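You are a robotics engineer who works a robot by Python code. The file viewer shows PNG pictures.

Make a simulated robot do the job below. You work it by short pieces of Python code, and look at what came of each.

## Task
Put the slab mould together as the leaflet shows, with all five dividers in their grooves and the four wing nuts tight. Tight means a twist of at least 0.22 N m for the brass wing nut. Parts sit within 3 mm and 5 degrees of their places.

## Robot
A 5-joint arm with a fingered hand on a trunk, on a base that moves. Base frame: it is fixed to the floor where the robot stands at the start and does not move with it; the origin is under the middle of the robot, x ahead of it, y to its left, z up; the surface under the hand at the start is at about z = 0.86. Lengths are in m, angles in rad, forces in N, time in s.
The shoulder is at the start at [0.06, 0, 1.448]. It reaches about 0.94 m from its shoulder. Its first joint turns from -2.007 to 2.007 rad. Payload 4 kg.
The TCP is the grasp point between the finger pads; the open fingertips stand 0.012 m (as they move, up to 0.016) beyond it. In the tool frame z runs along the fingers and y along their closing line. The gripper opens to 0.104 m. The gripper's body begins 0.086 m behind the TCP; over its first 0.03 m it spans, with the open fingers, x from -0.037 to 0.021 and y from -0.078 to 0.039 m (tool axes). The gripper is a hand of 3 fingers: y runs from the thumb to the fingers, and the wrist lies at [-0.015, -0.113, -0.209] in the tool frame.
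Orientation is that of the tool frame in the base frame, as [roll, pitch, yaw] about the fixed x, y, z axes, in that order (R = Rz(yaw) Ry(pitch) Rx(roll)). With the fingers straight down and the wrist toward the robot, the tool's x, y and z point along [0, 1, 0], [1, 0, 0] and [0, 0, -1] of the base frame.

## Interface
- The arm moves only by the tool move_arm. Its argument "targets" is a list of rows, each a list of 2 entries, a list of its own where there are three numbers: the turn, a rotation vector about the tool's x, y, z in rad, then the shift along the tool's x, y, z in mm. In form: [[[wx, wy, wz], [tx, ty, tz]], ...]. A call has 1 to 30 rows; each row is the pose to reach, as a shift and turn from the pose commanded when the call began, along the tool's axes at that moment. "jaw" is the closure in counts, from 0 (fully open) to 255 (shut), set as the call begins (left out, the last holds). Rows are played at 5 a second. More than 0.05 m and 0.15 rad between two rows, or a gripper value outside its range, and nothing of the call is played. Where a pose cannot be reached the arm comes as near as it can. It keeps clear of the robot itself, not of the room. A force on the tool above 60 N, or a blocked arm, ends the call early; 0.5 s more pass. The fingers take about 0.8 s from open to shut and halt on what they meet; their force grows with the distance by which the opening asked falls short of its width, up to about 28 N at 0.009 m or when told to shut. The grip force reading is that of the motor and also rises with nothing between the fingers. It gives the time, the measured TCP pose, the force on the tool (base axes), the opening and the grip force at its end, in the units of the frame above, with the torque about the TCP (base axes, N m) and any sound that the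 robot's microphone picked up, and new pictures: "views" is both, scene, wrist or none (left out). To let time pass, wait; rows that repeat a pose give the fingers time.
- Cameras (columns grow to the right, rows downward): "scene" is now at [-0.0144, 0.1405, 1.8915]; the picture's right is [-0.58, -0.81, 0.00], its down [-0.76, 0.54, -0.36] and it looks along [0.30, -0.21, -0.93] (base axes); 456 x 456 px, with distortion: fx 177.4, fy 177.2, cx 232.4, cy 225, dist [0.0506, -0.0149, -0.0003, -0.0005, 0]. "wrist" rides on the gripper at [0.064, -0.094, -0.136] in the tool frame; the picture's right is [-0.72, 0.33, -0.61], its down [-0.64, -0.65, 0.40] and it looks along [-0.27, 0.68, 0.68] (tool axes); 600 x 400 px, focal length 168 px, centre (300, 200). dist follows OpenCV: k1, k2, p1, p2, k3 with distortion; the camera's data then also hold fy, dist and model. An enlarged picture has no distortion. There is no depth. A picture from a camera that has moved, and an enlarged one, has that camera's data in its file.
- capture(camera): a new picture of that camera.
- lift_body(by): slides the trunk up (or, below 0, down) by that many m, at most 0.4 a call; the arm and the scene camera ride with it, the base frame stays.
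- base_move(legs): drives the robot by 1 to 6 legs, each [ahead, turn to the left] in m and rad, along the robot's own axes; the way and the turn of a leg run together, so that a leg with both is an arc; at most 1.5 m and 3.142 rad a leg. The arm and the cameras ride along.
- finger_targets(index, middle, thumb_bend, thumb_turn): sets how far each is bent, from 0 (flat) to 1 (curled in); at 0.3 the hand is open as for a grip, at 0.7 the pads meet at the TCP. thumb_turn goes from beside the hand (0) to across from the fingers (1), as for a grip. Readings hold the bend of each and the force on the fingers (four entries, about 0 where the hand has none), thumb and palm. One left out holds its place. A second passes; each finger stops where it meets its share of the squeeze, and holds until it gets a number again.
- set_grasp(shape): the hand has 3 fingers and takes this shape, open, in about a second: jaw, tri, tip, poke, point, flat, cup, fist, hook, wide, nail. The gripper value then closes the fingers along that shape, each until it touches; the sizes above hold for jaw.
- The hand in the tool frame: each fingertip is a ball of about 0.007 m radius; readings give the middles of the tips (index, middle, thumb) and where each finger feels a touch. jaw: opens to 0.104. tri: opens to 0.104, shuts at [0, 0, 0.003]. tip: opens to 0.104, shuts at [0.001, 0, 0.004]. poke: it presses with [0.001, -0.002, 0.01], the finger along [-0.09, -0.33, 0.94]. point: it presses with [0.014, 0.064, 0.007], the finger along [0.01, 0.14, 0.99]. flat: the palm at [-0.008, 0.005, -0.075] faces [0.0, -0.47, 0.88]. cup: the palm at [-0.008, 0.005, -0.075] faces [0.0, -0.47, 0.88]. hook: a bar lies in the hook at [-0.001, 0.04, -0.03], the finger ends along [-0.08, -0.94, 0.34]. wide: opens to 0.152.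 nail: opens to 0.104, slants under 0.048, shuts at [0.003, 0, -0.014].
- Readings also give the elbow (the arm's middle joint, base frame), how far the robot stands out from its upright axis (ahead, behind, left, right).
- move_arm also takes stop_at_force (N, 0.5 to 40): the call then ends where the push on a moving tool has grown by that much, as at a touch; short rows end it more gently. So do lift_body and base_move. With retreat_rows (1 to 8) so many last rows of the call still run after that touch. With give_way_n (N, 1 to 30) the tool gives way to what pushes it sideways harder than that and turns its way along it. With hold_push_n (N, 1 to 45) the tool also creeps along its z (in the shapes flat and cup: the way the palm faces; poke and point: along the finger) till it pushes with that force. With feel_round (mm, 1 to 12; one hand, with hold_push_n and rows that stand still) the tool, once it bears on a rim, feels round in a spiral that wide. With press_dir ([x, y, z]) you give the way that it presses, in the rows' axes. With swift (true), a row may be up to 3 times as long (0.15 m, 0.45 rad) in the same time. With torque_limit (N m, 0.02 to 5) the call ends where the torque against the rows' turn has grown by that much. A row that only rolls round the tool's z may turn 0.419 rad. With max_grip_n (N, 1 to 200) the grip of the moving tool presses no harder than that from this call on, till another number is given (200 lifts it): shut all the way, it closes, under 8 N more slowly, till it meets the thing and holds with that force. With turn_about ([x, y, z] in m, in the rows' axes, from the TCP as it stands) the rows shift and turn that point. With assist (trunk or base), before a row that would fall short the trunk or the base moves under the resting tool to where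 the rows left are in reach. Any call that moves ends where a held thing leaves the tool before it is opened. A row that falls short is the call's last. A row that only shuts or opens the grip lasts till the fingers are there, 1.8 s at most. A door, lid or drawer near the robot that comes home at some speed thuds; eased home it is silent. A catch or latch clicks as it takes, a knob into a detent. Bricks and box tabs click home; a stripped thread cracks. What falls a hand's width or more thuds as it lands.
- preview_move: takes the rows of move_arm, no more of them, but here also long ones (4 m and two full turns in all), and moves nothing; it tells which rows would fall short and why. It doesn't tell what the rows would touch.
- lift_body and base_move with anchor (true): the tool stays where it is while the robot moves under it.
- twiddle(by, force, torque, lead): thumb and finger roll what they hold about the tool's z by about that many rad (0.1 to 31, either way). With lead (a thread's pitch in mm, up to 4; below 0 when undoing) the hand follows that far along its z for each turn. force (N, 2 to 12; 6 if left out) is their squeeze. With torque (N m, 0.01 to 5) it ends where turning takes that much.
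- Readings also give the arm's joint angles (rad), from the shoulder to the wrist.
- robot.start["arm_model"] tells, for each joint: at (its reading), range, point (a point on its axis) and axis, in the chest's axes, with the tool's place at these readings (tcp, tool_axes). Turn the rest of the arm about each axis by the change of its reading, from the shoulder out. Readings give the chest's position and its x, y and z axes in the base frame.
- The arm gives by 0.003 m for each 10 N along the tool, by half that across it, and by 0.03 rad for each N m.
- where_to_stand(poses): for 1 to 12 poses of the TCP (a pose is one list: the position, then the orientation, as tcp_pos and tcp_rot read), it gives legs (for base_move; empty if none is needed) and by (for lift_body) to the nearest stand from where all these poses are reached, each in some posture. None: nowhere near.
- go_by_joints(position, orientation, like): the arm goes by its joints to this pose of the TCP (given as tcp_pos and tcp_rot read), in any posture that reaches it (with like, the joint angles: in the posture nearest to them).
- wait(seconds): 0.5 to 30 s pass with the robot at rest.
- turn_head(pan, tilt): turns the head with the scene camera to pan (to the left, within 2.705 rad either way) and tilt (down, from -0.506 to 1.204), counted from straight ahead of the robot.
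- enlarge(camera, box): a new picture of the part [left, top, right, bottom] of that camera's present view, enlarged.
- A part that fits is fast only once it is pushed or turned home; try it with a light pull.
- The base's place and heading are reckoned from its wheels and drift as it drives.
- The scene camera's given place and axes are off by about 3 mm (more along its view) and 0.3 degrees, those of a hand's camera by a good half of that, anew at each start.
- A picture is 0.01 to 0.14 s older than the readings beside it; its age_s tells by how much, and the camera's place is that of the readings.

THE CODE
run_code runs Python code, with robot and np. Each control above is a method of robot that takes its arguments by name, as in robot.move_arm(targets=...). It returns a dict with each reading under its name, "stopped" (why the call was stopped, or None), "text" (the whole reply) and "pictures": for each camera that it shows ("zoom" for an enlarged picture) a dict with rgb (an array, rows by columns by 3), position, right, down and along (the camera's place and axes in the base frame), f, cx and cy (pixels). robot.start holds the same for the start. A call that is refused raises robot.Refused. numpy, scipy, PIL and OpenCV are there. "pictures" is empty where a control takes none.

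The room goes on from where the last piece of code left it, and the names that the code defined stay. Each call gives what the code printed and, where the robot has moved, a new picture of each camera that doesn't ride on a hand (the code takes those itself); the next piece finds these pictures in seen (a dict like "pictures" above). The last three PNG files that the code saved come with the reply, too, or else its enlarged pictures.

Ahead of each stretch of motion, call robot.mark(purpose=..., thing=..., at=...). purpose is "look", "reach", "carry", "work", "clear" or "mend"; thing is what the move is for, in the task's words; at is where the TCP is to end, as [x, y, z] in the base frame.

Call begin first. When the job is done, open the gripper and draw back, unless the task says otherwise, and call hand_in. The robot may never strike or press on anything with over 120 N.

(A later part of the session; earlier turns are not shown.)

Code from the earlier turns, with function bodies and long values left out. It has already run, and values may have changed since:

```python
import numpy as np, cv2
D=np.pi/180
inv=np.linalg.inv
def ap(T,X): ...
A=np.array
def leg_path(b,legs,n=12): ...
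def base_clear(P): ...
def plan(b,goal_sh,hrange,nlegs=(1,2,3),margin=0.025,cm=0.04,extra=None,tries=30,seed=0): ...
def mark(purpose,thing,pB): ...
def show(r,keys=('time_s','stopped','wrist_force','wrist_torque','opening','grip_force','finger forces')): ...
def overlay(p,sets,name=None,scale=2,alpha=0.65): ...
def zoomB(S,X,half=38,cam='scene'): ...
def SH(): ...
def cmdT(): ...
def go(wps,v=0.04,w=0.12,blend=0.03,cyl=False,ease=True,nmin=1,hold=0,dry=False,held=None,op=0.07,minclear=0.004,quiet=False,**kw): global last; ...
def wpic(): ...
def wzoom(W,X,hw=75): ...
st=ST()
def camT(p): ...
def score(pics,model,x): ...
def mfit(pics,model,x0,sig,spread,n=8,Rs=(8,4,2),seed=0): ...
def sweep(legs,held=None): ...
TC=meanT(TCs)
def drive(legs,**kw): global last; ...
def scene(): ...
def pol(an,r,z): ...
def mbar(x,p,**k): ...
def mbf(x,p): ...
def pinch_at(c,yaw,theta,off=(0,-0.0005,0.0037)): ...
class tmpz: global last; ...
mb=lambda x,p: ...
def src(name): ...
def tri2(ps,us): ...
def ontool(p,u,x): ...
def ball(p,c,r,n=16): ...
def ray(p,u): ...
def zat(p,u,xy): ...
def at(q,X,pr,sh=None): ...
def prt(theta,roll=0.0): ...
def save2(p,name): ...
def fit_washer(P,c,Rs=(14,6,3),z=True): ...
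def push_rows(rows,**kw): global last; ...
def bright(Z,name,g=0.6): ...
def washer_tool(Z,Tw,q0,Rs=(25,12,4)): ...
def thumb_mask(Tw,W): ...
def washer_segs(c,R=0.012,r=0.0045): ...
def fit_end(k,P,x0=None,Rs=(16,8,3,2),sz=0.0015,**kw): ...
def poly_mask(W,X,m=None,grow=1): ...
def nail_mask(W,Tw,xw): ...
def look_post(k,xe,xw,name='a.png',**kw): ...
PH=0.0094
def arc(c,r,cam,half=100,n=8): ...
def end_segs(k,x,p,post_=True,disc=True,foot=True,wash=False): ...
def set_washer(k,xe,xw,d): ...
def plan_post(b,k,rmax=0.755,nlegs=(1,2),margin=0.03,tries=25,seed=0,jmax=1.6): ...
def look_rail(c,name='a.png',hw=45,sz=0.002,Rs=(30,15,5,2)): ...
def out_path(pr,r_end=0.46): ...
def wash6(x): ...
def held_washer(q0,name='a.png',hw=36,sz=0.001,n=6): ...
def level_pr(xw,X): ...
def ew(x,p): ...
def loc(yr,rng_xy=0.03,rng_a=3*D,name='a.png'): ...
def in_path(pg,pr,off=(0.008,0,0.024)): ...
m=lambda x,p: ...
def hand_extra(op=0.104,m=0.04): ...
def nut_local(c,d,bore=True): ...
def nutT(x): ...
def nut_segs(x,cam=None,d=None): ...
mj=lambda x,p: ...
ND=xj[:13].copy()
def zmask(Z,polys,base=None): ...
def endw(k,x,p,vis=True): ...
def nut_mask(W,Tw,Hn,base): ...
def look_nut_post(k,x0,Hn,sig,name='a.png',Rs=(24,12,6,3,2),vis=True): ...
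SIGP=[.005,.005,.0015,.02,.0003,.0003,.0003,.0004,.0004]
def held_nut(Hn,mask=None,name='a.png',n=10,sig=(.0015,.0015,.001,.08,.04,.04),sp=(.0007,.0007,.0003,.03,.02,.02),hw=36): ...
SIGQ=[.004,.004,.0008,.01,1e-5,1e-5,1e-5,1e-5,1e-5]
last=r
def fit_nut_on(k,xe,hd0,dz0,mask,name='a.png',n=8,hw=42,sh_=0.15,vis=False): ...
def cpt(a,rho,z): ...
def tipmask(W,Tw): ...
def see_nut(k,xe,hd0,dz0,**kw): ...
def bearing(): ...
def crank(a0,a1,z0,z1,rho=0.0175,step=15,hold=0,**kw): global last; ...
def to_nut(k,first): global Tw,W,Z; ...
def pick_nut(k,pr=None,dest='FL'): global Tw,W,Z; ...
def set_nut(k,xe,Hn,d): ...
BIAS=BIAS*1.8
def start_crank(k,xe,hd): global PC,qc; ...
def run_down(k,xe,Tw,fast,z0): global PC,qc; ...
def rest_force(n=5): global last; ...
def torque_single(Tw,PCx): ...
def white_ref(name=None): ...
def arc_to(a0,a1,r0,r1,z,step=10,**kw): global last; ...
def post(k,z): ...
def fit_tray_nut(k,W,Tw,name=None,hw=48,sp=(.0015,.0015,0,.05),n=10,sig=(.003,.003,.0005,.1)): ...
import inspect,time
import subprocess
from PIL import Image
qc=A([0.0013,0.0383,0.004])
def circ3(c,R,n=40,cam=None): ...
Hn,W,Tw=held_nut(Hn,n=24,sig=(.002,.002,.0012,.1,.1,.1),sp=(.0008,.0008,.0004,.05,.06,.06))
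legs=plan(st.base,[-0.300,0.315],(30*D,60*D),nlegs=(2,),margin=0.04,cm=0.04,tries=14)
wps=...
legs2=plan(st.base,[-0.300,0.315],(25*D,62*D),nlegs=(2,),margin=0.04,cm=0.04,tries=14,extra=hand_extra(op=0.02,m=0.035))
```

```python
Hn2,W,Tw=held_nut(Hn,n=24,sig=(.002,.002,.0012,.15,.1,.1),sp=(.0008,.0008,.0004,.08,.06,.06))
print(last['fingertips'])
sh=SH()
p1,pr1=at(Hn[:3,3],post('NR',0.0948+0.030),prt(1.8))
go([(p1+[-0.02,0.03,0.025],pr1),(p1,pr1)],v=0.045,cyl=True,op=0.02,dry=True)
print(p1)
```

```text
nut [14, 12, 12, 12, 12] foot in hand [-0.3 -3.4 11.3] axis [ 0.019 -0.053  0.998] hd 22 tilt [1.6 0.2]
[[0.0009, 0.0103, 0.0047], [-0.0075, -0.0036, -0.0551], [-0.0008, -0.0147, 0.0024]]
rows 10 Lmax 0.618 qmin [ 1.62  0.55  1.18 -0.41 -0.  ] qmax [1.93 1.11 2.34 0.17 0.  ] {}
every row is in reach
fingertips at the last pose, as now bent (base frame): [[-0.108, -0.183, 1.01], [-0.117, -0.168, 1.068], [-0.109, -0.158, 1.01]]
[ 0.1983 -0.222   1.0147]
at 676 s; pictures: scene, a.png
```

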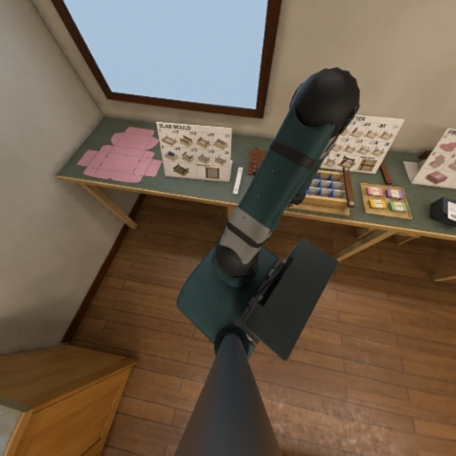

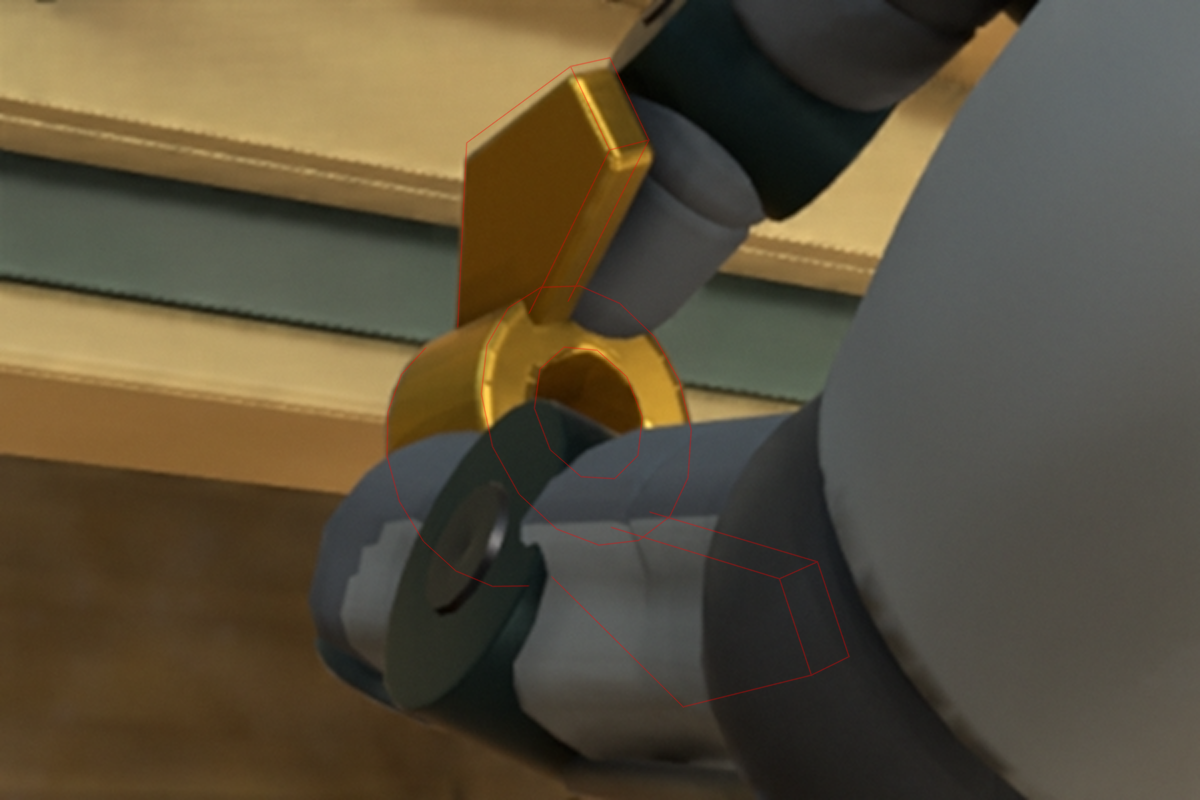

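```python
lg=[[0.0,-0.16]]; print(base_clear(leg_path(st.base,A(lg),5)))
r=drive(lg)
sh=SH()
p1,pr1=at(Hn[:3,3],post('NR',0.0948+0.030),prt(1.8))
r=go([(p1+[-0.02,0.03,0.022],pr1),(p1,pr1)],v=0.05,cyl=True,op=0.02)
k='NR'
xe,Hn,d=look_nut_post(k,A([*post(k,0.0948),0.008,-0.0002,0,PH,0,0]),Hn,SIGP)
```

```text
(array([0.2176, 0.2176, 0.2176, 0.2176, 0.2176, 0.2176]), array([0.3732, 0.3764, 0.3797, 0.3831, 0.3866, 0.3901]))
  odometry minus plan mm [-1.2 -1.9] deg -0.00
tcp [0.0607 0.0466 1.0373] rpy [ -0.11  -1.58 -39.31] base [-0.324   0.2654] 52.57 chest z 1.3101 {'time_s': 676.8, 'stopped': None, 'wrist_force': [0.9, 0.4, -1.0], 'opening': 0.0096, 'grip_force': 3.9}
   touch : [[-0.0013, 0.0064, 0.0041], None, [-0.0028, -0.0086, 0.0029]]
rows 8 Lmax 0.609 qmin [ 1.62  0.56  1.23 -0.41 -0.  ] qmax [1.77 1.09 2.32 0.14 0.  ] {}
tcp [ 0.1996 -0.2208  1.0127] rpy [  0.    -1.87 -48.77] base [-0.324   0.2653] 52.61 chest z 1.3101 {'time_s': 678.9, 'stopped': None, 'wrist_force': [-0.3, 0.4, -1.5], 'wrist_torque': [-0.03, 0.02, 0.03], 'opening': 0.0104, 'grip_force': 3.2, 'finger forces': [6.0, 0.1, 0.0, 0.1, 5.5, 0.0]}
   touch : [[0.0007, 0.0061, 0.0034], None, [-0.001, -0.0086, 0.0026]]
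   joints allow a turn about the tool's z of : [0.0, 0.0]
  meas-cmd mm [ 1.3  1.2 -2. ] deg [-0.05 -0.04  0.19] q [ 1.772  1.087  1.239  0.134 -0.002]
nut [13, 12, 11, 10, 10] foot in hand [-1.6 -3.7 11.7] axis [ 0.012 -0.061  0.998] hd 4 tilt [1.6 0.5]
fit [ 0.1989 -0.2195  0.9737  0.0089 -0.0002 -0.0001  0.0093  0.0004  0.    ] sd [0.0001 0.0002 0.0004 0.0008 0.0001 0.0002 0.0002 0.0001 0.0002] n 213 inl 204 med 0.16
post - nut foot mm [  4.   -0.3 -28.5]
at 679 s; pictures: scene, a.png
```

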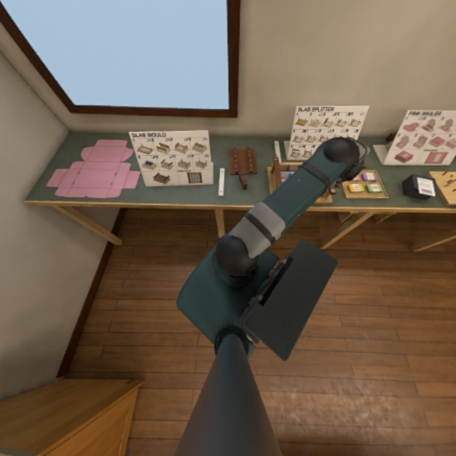

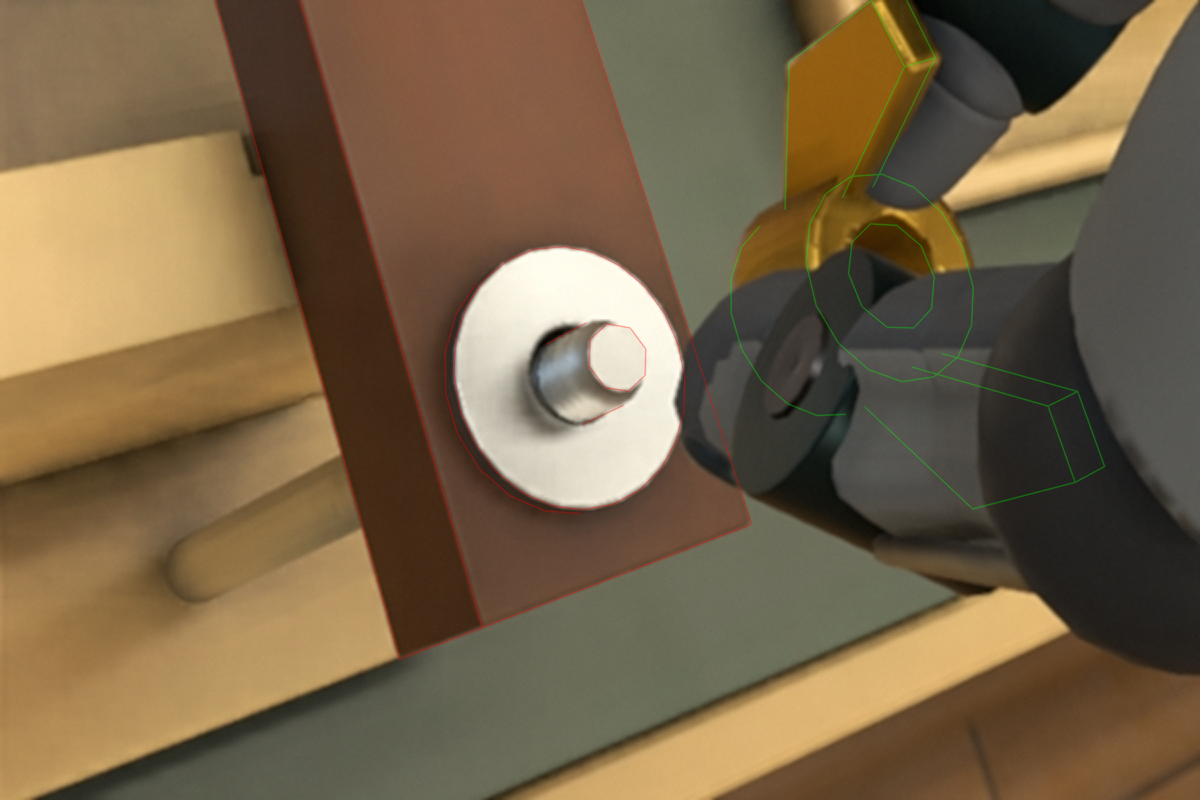

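```python
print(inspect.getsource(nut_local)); print(ND); 
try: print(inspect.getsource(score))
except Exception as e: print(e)
print(subprocess.run("cd /workdir/runs/start0; grep -h 'def fit(' -A32 lib*.py | tail -36",shell=True,capture_output=True,text=True).stdout)
Hn3,W,Tw=held_nut(Hn2,n=40,sig=(.002,.002,.0012,.15,.1,.1),sp=(.0005,.0005,.0004,.06,.04,.04),hw=30)
```

```text
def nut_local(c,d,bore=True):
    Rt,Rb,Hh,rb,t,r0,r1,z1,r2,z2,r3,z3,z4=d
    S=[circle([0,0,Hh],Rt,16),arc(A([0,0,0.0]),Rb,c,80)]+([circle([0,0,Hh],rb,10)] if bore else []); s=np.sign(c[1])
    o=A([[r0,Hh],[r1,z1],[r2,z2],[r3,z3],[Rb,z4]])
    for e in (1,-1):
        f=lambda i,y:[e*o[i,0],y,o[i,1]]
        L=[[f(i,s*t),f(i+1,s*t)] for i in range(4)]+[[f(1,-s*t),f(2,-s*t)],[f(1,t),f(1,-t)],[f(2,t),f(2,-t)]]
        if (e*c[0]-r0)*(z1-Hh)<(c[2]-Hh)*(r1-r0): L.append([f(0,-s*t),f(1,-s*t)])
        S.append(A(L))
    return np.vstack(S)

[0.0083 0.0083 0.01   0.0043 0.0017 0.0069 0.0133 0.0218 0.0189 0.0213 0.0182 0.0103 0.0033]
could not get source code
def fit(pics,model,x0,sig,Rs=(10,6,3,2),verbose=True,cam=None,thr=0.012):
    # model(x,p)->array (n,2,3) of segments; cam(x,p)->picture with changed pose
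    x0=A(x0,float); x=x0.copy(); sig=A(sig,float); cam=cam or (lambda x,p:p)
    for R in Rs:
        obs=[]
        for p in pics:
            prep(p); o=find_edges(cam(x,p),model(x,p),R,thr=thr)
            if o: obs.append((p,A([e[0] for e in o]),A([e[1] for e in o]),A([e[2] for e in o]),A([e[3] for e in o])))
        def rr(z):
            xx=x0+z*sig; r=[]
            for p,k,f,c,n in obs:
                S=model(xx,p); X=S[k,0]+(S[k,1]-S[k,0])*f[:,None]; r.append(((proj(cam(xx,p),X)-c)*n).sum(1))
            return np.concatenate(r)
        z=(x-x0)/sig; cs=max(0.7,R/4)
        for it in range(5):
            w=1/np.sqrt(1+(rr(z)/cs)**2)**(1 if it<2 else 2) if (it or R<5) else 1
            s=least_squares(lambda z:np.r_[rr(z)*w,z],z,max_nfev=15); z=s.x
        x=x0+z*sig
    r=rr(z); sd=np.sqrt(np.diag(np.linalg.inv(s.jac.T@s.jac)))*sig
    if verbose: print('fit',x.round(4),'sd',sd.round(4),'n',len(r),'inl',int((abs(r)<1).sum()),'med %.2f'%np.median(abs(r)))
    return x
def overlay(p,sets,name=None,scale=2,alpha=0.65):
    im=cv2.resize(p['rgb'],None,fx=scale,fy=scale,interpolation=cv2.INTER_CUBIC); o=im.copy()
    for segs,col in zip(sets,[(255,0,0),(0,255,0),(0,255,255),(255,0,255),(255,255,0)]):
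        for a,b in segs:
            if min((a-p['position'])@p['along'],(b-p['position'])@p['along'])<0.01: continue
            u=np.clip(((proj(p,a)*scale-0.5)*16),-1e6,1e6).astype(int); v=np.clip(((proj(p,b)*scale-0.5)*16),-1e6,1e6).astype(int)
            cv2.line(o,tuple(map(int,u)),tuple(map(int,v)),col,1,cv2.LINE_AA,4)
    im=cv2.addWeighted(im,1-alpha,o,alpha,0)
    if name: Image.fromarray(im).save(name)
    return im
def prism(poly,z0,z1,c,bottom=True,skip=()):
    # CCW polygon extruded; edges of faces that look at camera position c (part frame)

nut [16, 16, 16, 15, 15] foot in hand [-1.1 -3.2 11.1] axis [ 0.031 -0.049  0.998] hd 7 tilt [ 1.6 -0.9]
at 679 s; pictures: a.png
```

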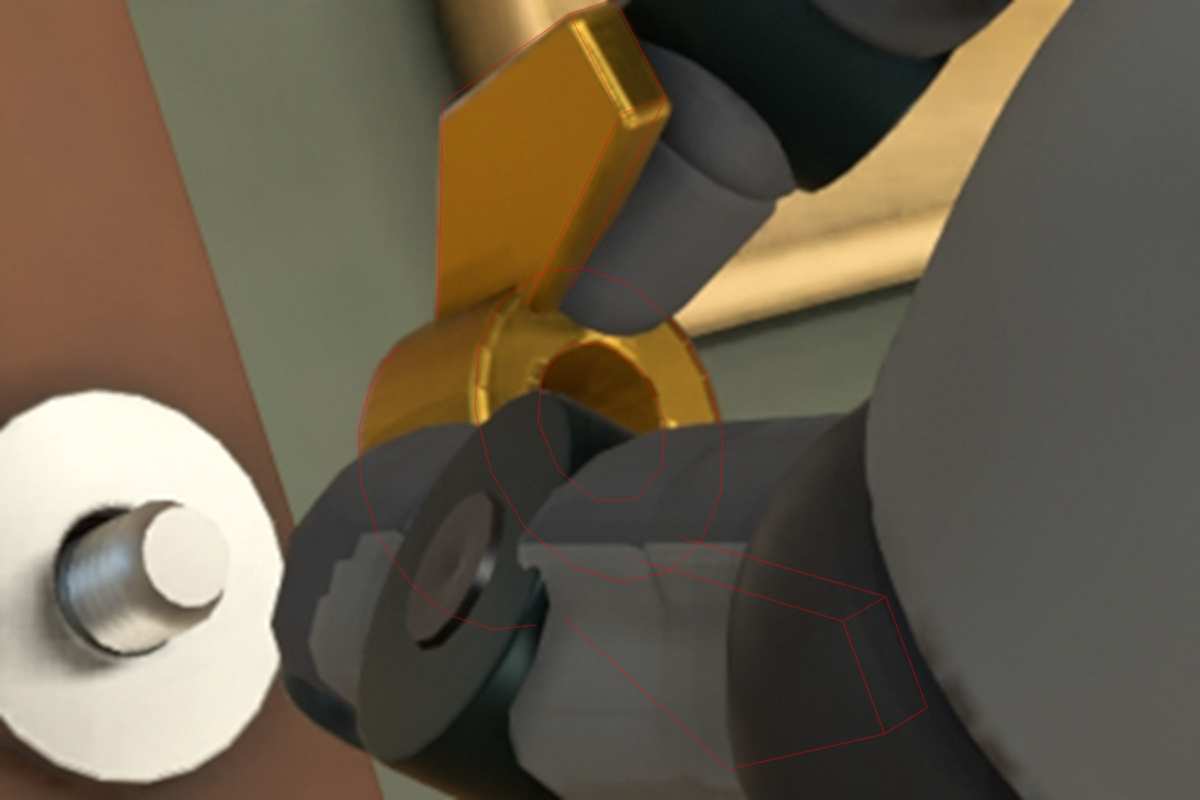

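```python
xe,Hn,d=look_nut_post(k,xe,Hn3,SIGQ,Rs=(12,6,3,2),name='c.png')
print(Hn[:3,3],Hn3[:3,3])
if np.linalg.norm(Hn[:3,3]-Hn3[:3,3])>0.0007: raise Exception('nut fit')
d_=d-cmdT()[:3,:3]@BIAS
r=go([(st.p+[d_[0],d_[1],d_[2]*0.5],None),(st.p+[d_[0],d_[1],d_[2]+0.003],None)],v=0.008,op=0.02,blend=0.004,quiet=True); show(r)
xe2,Hn,d=look_nut_post(k,xe,Hn,SIGQ,Rs=(14,6,3,2),vis=False,name='b.png'); print('with bias',((d-cmdT()[:3,:3]@BIAS)*1000).round(1),BIAS)
```

```text
nut [13, 13, 13, 13, 13] foot in hand [-1.1 -3.1 11.1] axis [ 0.036 -0.058  0.998] hd 7 tilt [ 2.2 -0.9]
fit [ 0.1989 -0.2195  0.9737  0.0089 -0.0002 -0.0001  0.0093  0.0004  0.    ] sd [0.     0.0001 0.0003 0.0007 0.     0.     0.     0.     0.    ] n 211 inl 202 med 0.16
post - nut foot mm [  3.3  -0.2 -29. ]
[-0.0011 -0.0031  0.0111] [-0.0011 -0.0032  0.0111]
tcp [ 0.201  -0.2205  0.9881] rpy [ -0.06  -2.15 -48.82] base [-0.3238  0.2652] 52.61 chest z 1.3101 {'time_s': 680.4, 'stopped': None, 'wrist_force': [0.3, -0.3, -0.5], 'wrist_torque': [-0.03, 0.02, -0.01], 'opening': 0.0097, 'grip_force': 3.9, 'finger forces': [3.3, 0.1, 0.0, 0.0, 2.6, 0.1]}
   touch : [[-0.0006, 0.0053, 0.0036], None, [-0.0027, -0.0083, 0.003]]
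   joints allow a turn about the tool's z of : [0.0, 0.0]
nut [15, 15, 15, 14, 14] foot in hand [-0.5 -3.3 11.1] axis [ 0.062 -0.032  0.998] hd 7 tilt [ 1.9 -3. ]
fit [ 0.1989 -0.2203  0.972   0.0082 -0.0002 -0.0001  0.0093  0.0004  0.    ] sd [0.0001 0.0002 0.0003 0.0007 0.     0.     0.     0.     0.    ] n 162 inl 159 med 0.17
post - nut foot mm [ 0.1 -0.9 -4.6]
with bias [-0.1  0.2 -3.2] [-0.0006  0.0009  0.0014]
at 680 s; pictures: scene, c.png, b.png
```

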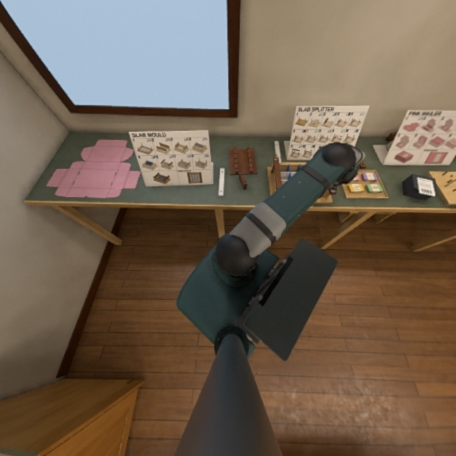

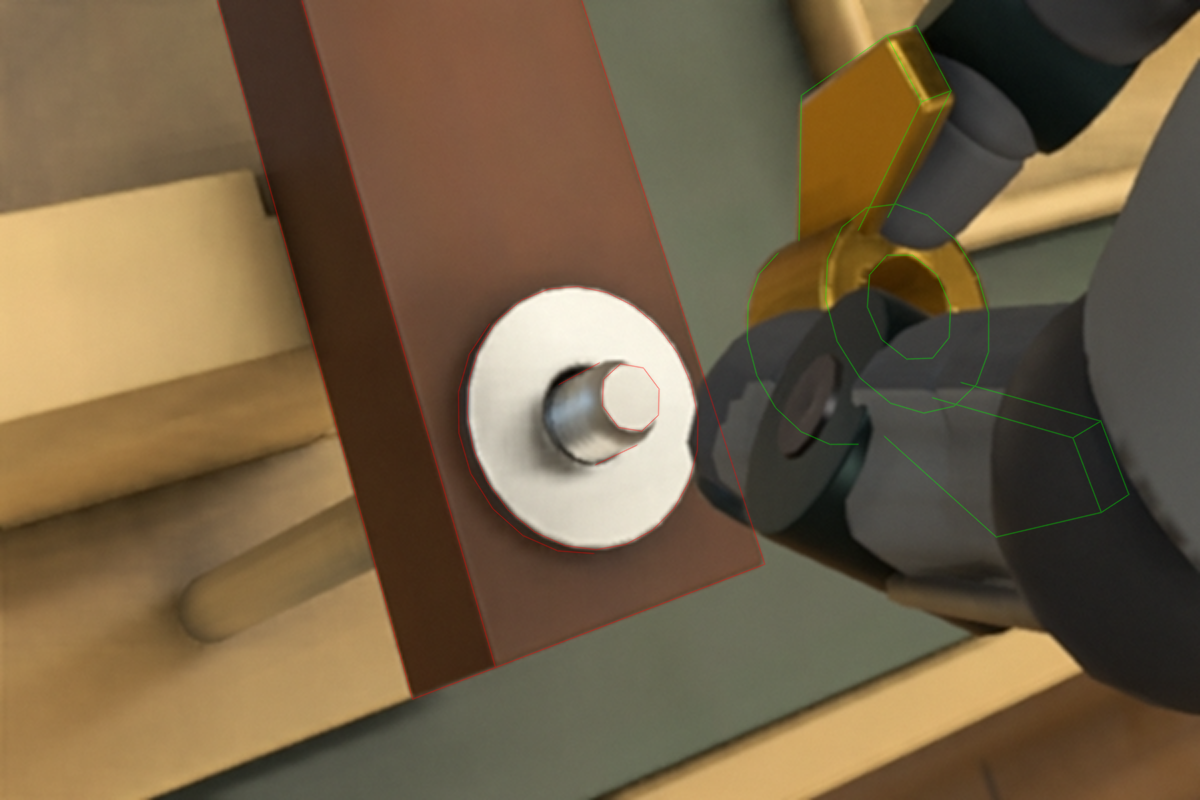

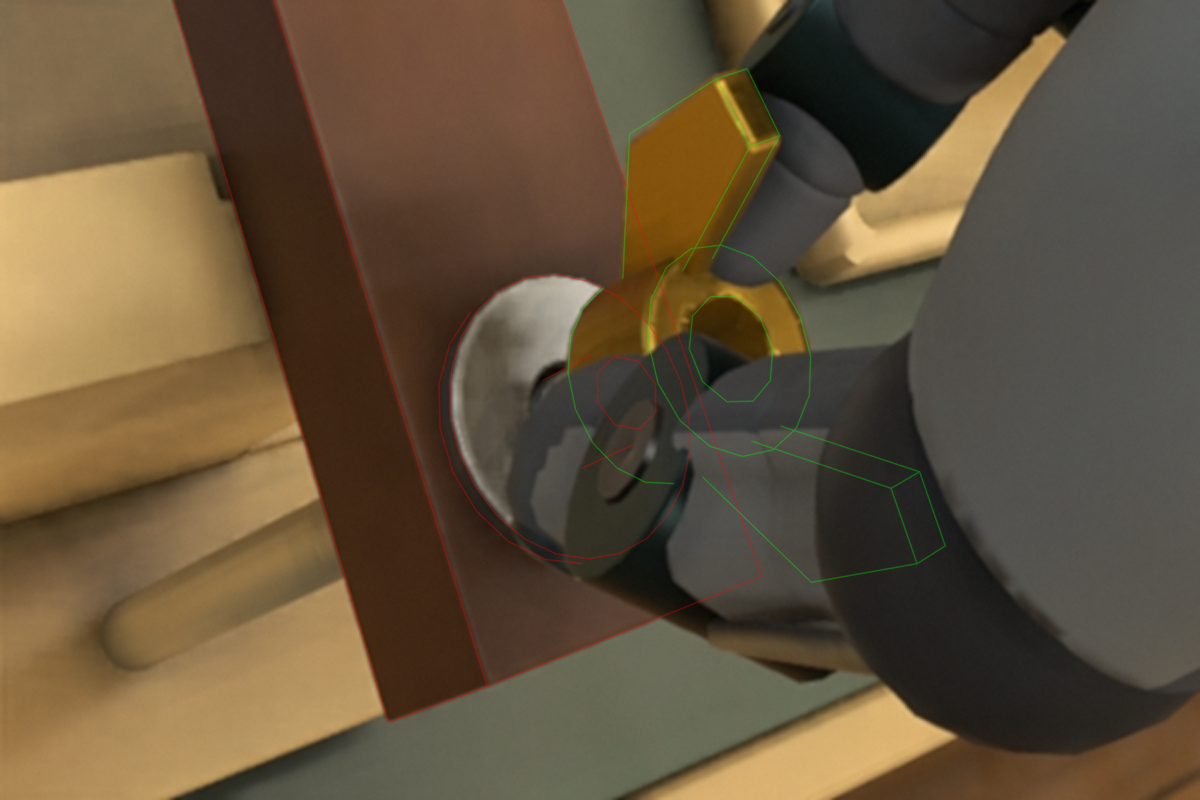

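```python
d=d-cmdT()[:3,:3]@BIAS
mark('work','wing nut',st.p+[0,0,-0.006])
r=go([(st.p+[d[0],d[1],-0.0007],None),(st.p+[d[0],d[1],d[2]-0.0035],None)],v=0.0012,op=0.02,stop_at_force=2.5,ease=False,blend=0.0003,quiet=True); print(r['stopped'],r['wrist_force'])
r=push_rows([[[0,0,0],[0,0,0.0]]]*4,hold_push_n=2.5)
xe2,Hn,d=look_nut_post(k,xe2,Hn,SIGQ,Rs=(12,6,3,2),vis=False); print('with bias',((d-cmdT()[:3,:3]@BIAS)*1000).round(1))
```

```text
stopped in row 6: the force on the tool changed by as much as was asked; the commanded pose now lies on the row's line, as far along as the tool got [1.3, -1.4, 1.3]
tcp [ 0.1999 -0.2203  0.9821] rpy [ -0.06  -2.15 -48.82] base [-0.3237  0.2656] 52.62 chest z 1.3101 {'time_s': 683.3, 'stopped': None, 'wrist_force': [3.3, -2.1, 3.2], 'wrist_torque': [-0.02, -0.02, 0.03], 'opening': 0.0103, 'grip_force': 7.9, 'finger forces': [9.1, 0.0, 0.0, 0.0, 5.9, 0.1]}
   mean force : [1.85, -1.7, 1.4]
   touch : [[0.0001, 0.0071, 0.0035], None, [-0.0013, -0.0082, 0.0031]]
   joints allow a turn about the tool's z of : [0.0, 0.0]
nut [15, 14, 12, 12, 12] foot in hand [-0.7 -2.6 10.7] axis [ 0.02  -0.033  0.999] hd 7 tilt [ 0.4 -1. ]
fit [ 0.2002 -0.2215  0.9717  0.0073 -0.0002 -0.0001  0.0093  0.0004  0.    ] sd [0.0001 0.0002 0.0003 0.0008 0.     0.     0.     0.     0.    ] n 151 inl 148 med 0.17
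post - nut foot mm [-0.  -0.8  1.2]
with bias [-0.2  0.3  2.6]
at 683 s; pictures: scene, a.png
```

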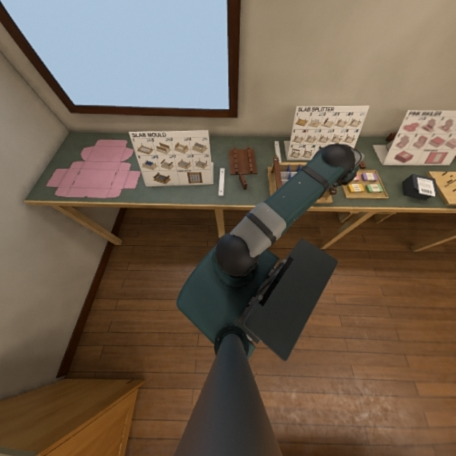

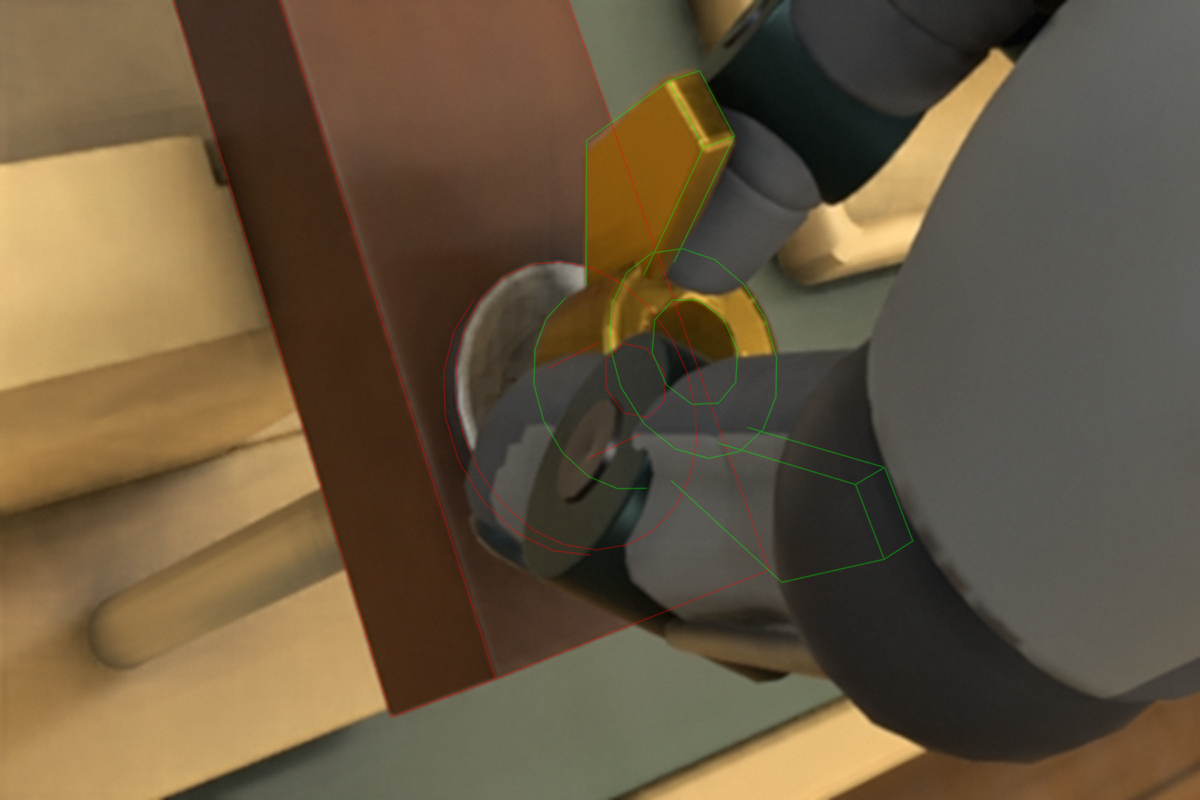

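```python
xe2,xn=start_crank(k,xe2,7*D); print(xn, xn[1]/D)
```

```text
None
scores [33, 32, 32, 31] foot below tip 2.2 mm heading 5.3 tilt [-0.3 -0.4] off [0.  0.1] post [ 0.2007 -0.2203  0.9726]
(np.float64(-47.44992754454983), np.float64(0.024902730924222276), np.float64(0.012138965454094541))
[-0.0022  0.093  -0.0054 -0.0068  0.      0.0001] 5.327238862257757
at 685 s; pictures: scene, b.png
```

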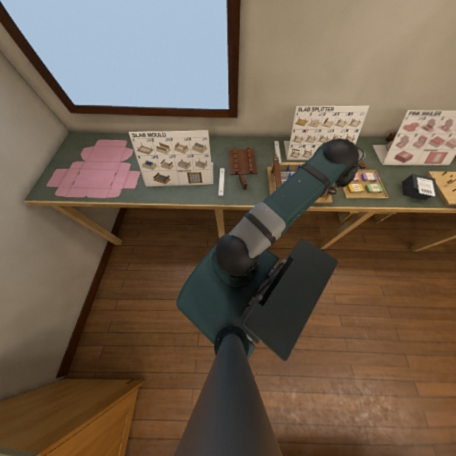

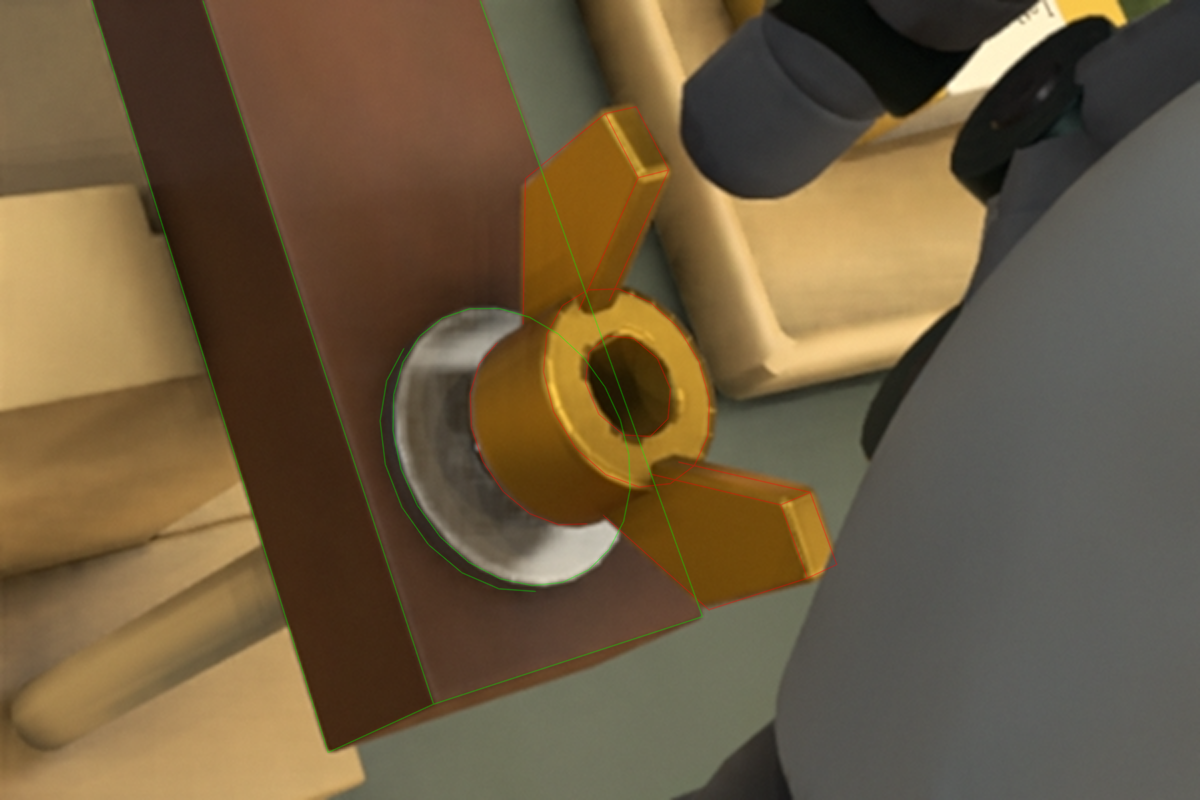

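```python
a=bearing()[0]
r=crank(a,a-450,0.0125,0.0112,step=18,stop_at_force=4.5)
print(bearing())
xe2,xn,Tw=see_nut(k,xe2,(bearing()[0]-32)*D,-0.0034,n=14,sh_=0.3)
```

```text
tcp [ 0.1592 -0.2015  0.9852] rpy [ -0.34  -1.87 -50.13] base [-0.3238  0.265 ] 52.60 chest z 1.3101 {'time_s': 690.6, 'stopped': None, 'wrist_force': [-0.1, -2.6, 0.4], 'wrist_torque': [-0.02, -0.01, -0.02], 'opening': 0.0636, 'grip_force': 0.0, 'finger forces': [2.0, 0.0, 0.0, 0.0, 0.0, 0.0]}
   touch : [[0.0016, 0.0342, 0.0041], None, None]
   joints allow a turn about the tool's z of : [0.0, 0.0]
(np.float64(-137.44992754454958), np.float64(0.01749999999967351), np.float64(0.011199999999999988))
scores [34, 33, 32, 32] foot below tip 3.6 mm heading -166.6 tilt [0.1 0.1] off [-0.   0.1] post [ 0.1991 -0.2204  0.9724]
at 691 s; pictures: scene, a.png
```

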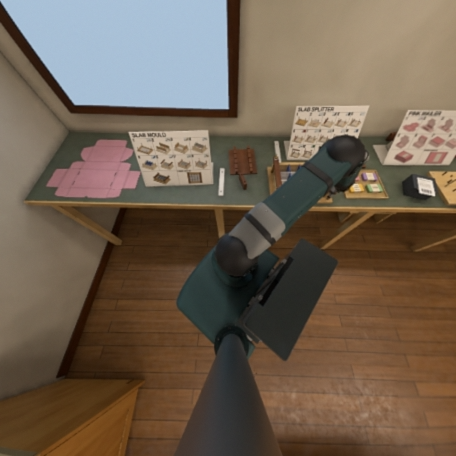

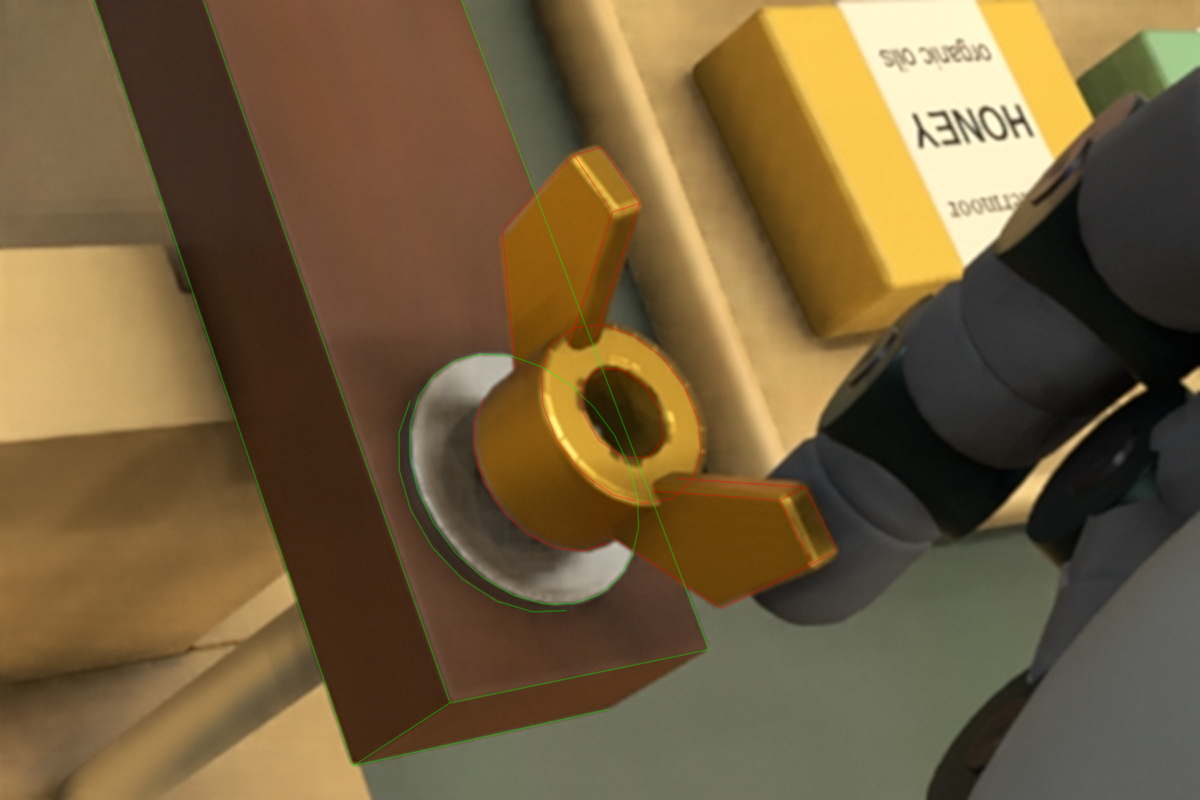

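```python
xe2,xn,Tw=run_down(k,xe2,Tw,2.4,0.0112)
print(xn[1]/D, last.get('touch'), last['finger forces'])
```

```text
(np.float64(-141.6088267557817), np.float64(0.019666491725717578), np.float64(0.01034235275360229))
tcp [ 0.1757 -0.1745  0.9824] rpy [ -0.17  -1.7  -47.5 ] base [-0.3242  0.2653] 52.62 chest z 1.3101 {'time_s': 698.4, 'stopped': None, 'wrist_force': [-0.2, 1.2, 0.4], 'wrist_torque': [0.01, 0.01, 0.01], 'opening': 0.0633, 'grip_force': 0.1, 'finger forces': [1.1, 0.1, 0.0, 0.1, 0.0, 0.0]}
   touch : [[0.0007, 0.0479, -0.0032], None, None]
   joints allow a turn about the tool's z of : [0.0, 0.0]
tcp [ 0.1881 -0.1958  0.98  ] rpy [ -0.23  -1.58 -47.85] base [-0.3239  0.2654] 52.60 chest z 1.3101 {'time_s': 704.6, 'stopped': "stopped in row 20: the force on the tool changed by as much as was asked; the commanded pose now lies on the row's line, as far along as the tool got", 'wrist_force': [0.5, -0.6, -0.4], 'wrist_torque': [0.0, -0.01, 0.07], 'opening': 0.0654, 'grip_force': 0.0, 'finger forces': [1.3, 0.1, 0.0, 0.1, 0.0, 0.0]}
   touch : [[-0.0059, 0.0444, 0.0016], None, None]
   joints allow a turn about the tool's z of : [0.0, 0.0]
   stopped in row 20 : the force on the tool changed by as much as was asked; the commanded pose now lies on the row's line, as far along as the tool got
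(np.float64(-11.235460425949103), np.float64(0.01623073303658958), np.float64(0.004699092806401239)) [[-0.0009, 0.0437, 0.0031], [-0.0092, -0.0049, -0.0474], [-0.0004, -0.0405, 0.0025]]
scores [23, 23, 23, 23] foot below tip 7.7 mm heading -39.0 tilt [-1.1  0. ] off [0.4 0.1] post [ 0.1976 -0.221   0.9721]
-38.962484902622855 [[-0.0059, 0.0444, 0.0016], None, None] [1.3, 0.1, 0.0, 0.1, 0.0, 0.0]
at 705 s; pictures: scene, a.png
```

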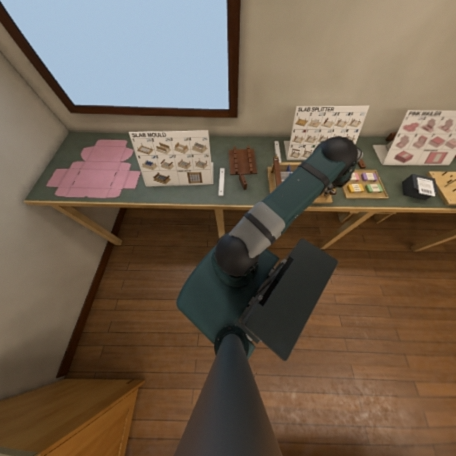

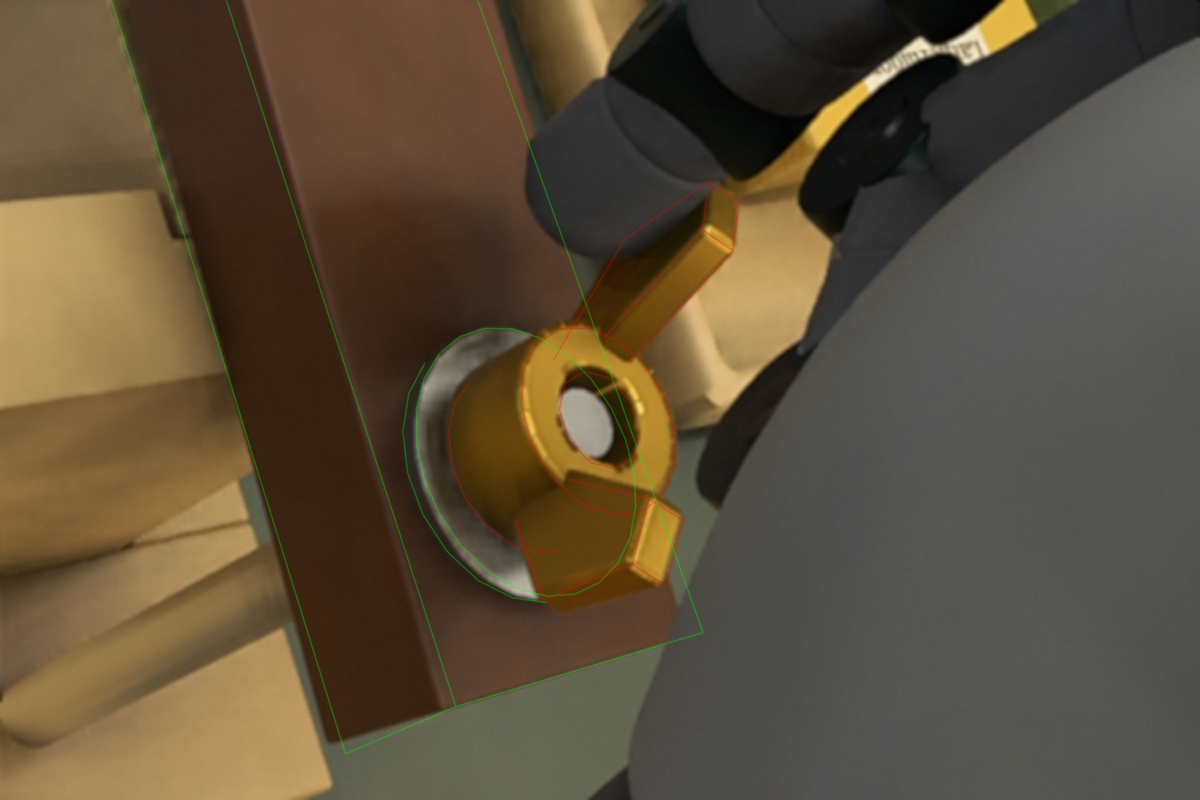

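```python
W=wpic(); Tw=camT(W)@inv(TC)
Image.fromarray(W['rgb']).resize((1200,800),Image.BICUBIC).save('b.png')
print(subprocess.run("cd /workdir/runs/start0; grep -h 'def endw(' -A14 lib*.py | tail -15; grep -h 'def fit_nut_on(' -A16 lib*.py | tail -17",shell=True,capture_output=True,text=True).stdout, SIGP,SIGQ)
Z=wzoom(W,post('FR',0.085),hw=60); Image.fromarray(Z['rgb']).resize((1200,800),Image.BICUBIC).save('c.png')
S=scene(); Zs=zoomB(S,post('NR',0.085)*0.5+post('FR',0.085)*0.5,45) if False else None
print(subprocess.run("cd /workdir/runs/start0; grep -h 'def zoomB(' -A4 lib*.py | tail -5",shell=True,capture_output=True,text=True).stdout)
```

```text
[0.005, 0.005, 0.0015, 0.02, 0.0003, 0.0003, 0.0003, 0.0004, 0.0004] [0.004, 0.004, 0.0008, 0.01, 1e-05, 1e-05, 1e-05, 1e-05, 1e-05]
at 705 s; pictures: b.png, c.png
```

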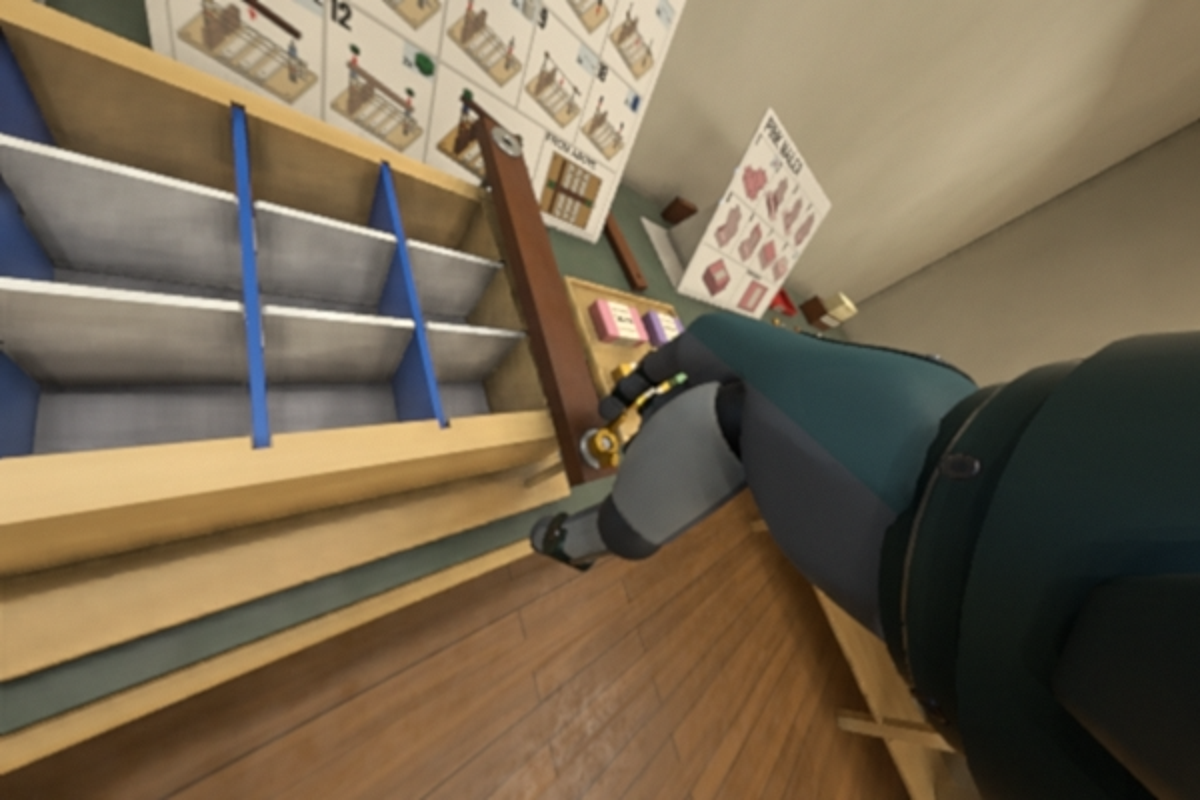

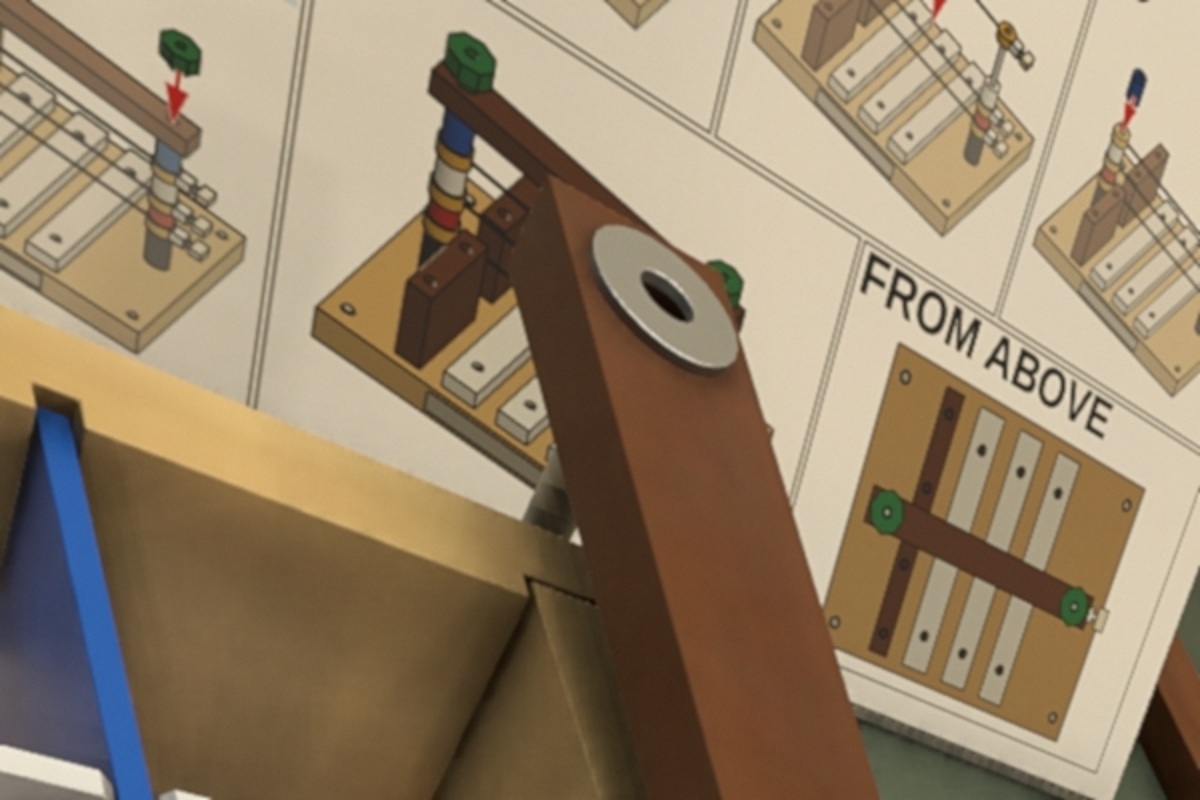

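```python
def fit_nut6(x0,W,Tw,name='a.png',n=12,hw=42,sig=(.002,.002,.0012,.15,.02,.02),sp=(.0008,.0008,.0004,.08,0,0)):
    Z=wzoom(W,A(x0[:3])+[0,0,0.012],hw=hw); Z['mask']=tipmask(W,Tw)
    Sl=nut_local(ap(inv(nutT(x0)),Z['position']),ND); m=lambda x,p:ap(nutT(x),Sl)
    x=mfit([Z],m,A(x0,float),list(sig),list(sp),n=n,Rs=(14,6,3,2))
    if name: overlay(Z,[m(x,Z)],name,alpha=0.4)
    return x
xN=fit_nut6(A([0.1982,-0.2208,0.9645,-39*D,0,0]),W,Tw)
print(xN, xN[3]/D, (ap(Tw,qc)-xN[:3])*1000)
```

```text
scores [25, 25, 24, 23, 23, 23, 23, 23, 22, 21, 18, 13]
fit [ 0.1982 -0.2201  0.9648 -0.7051 -0.0056  0.0093] sd [0.0002 0.0008 0.0007 0.0057 0.0089 0.0064] n 53 inl 31 med 0.52
[ 0.1982 -0.2201  0.9648 -0.7051 -0.0056  0.0093] -40.39719411611367 [16.4166 -3.3113 13.3633]
at 705 s; pictures: a.png
```

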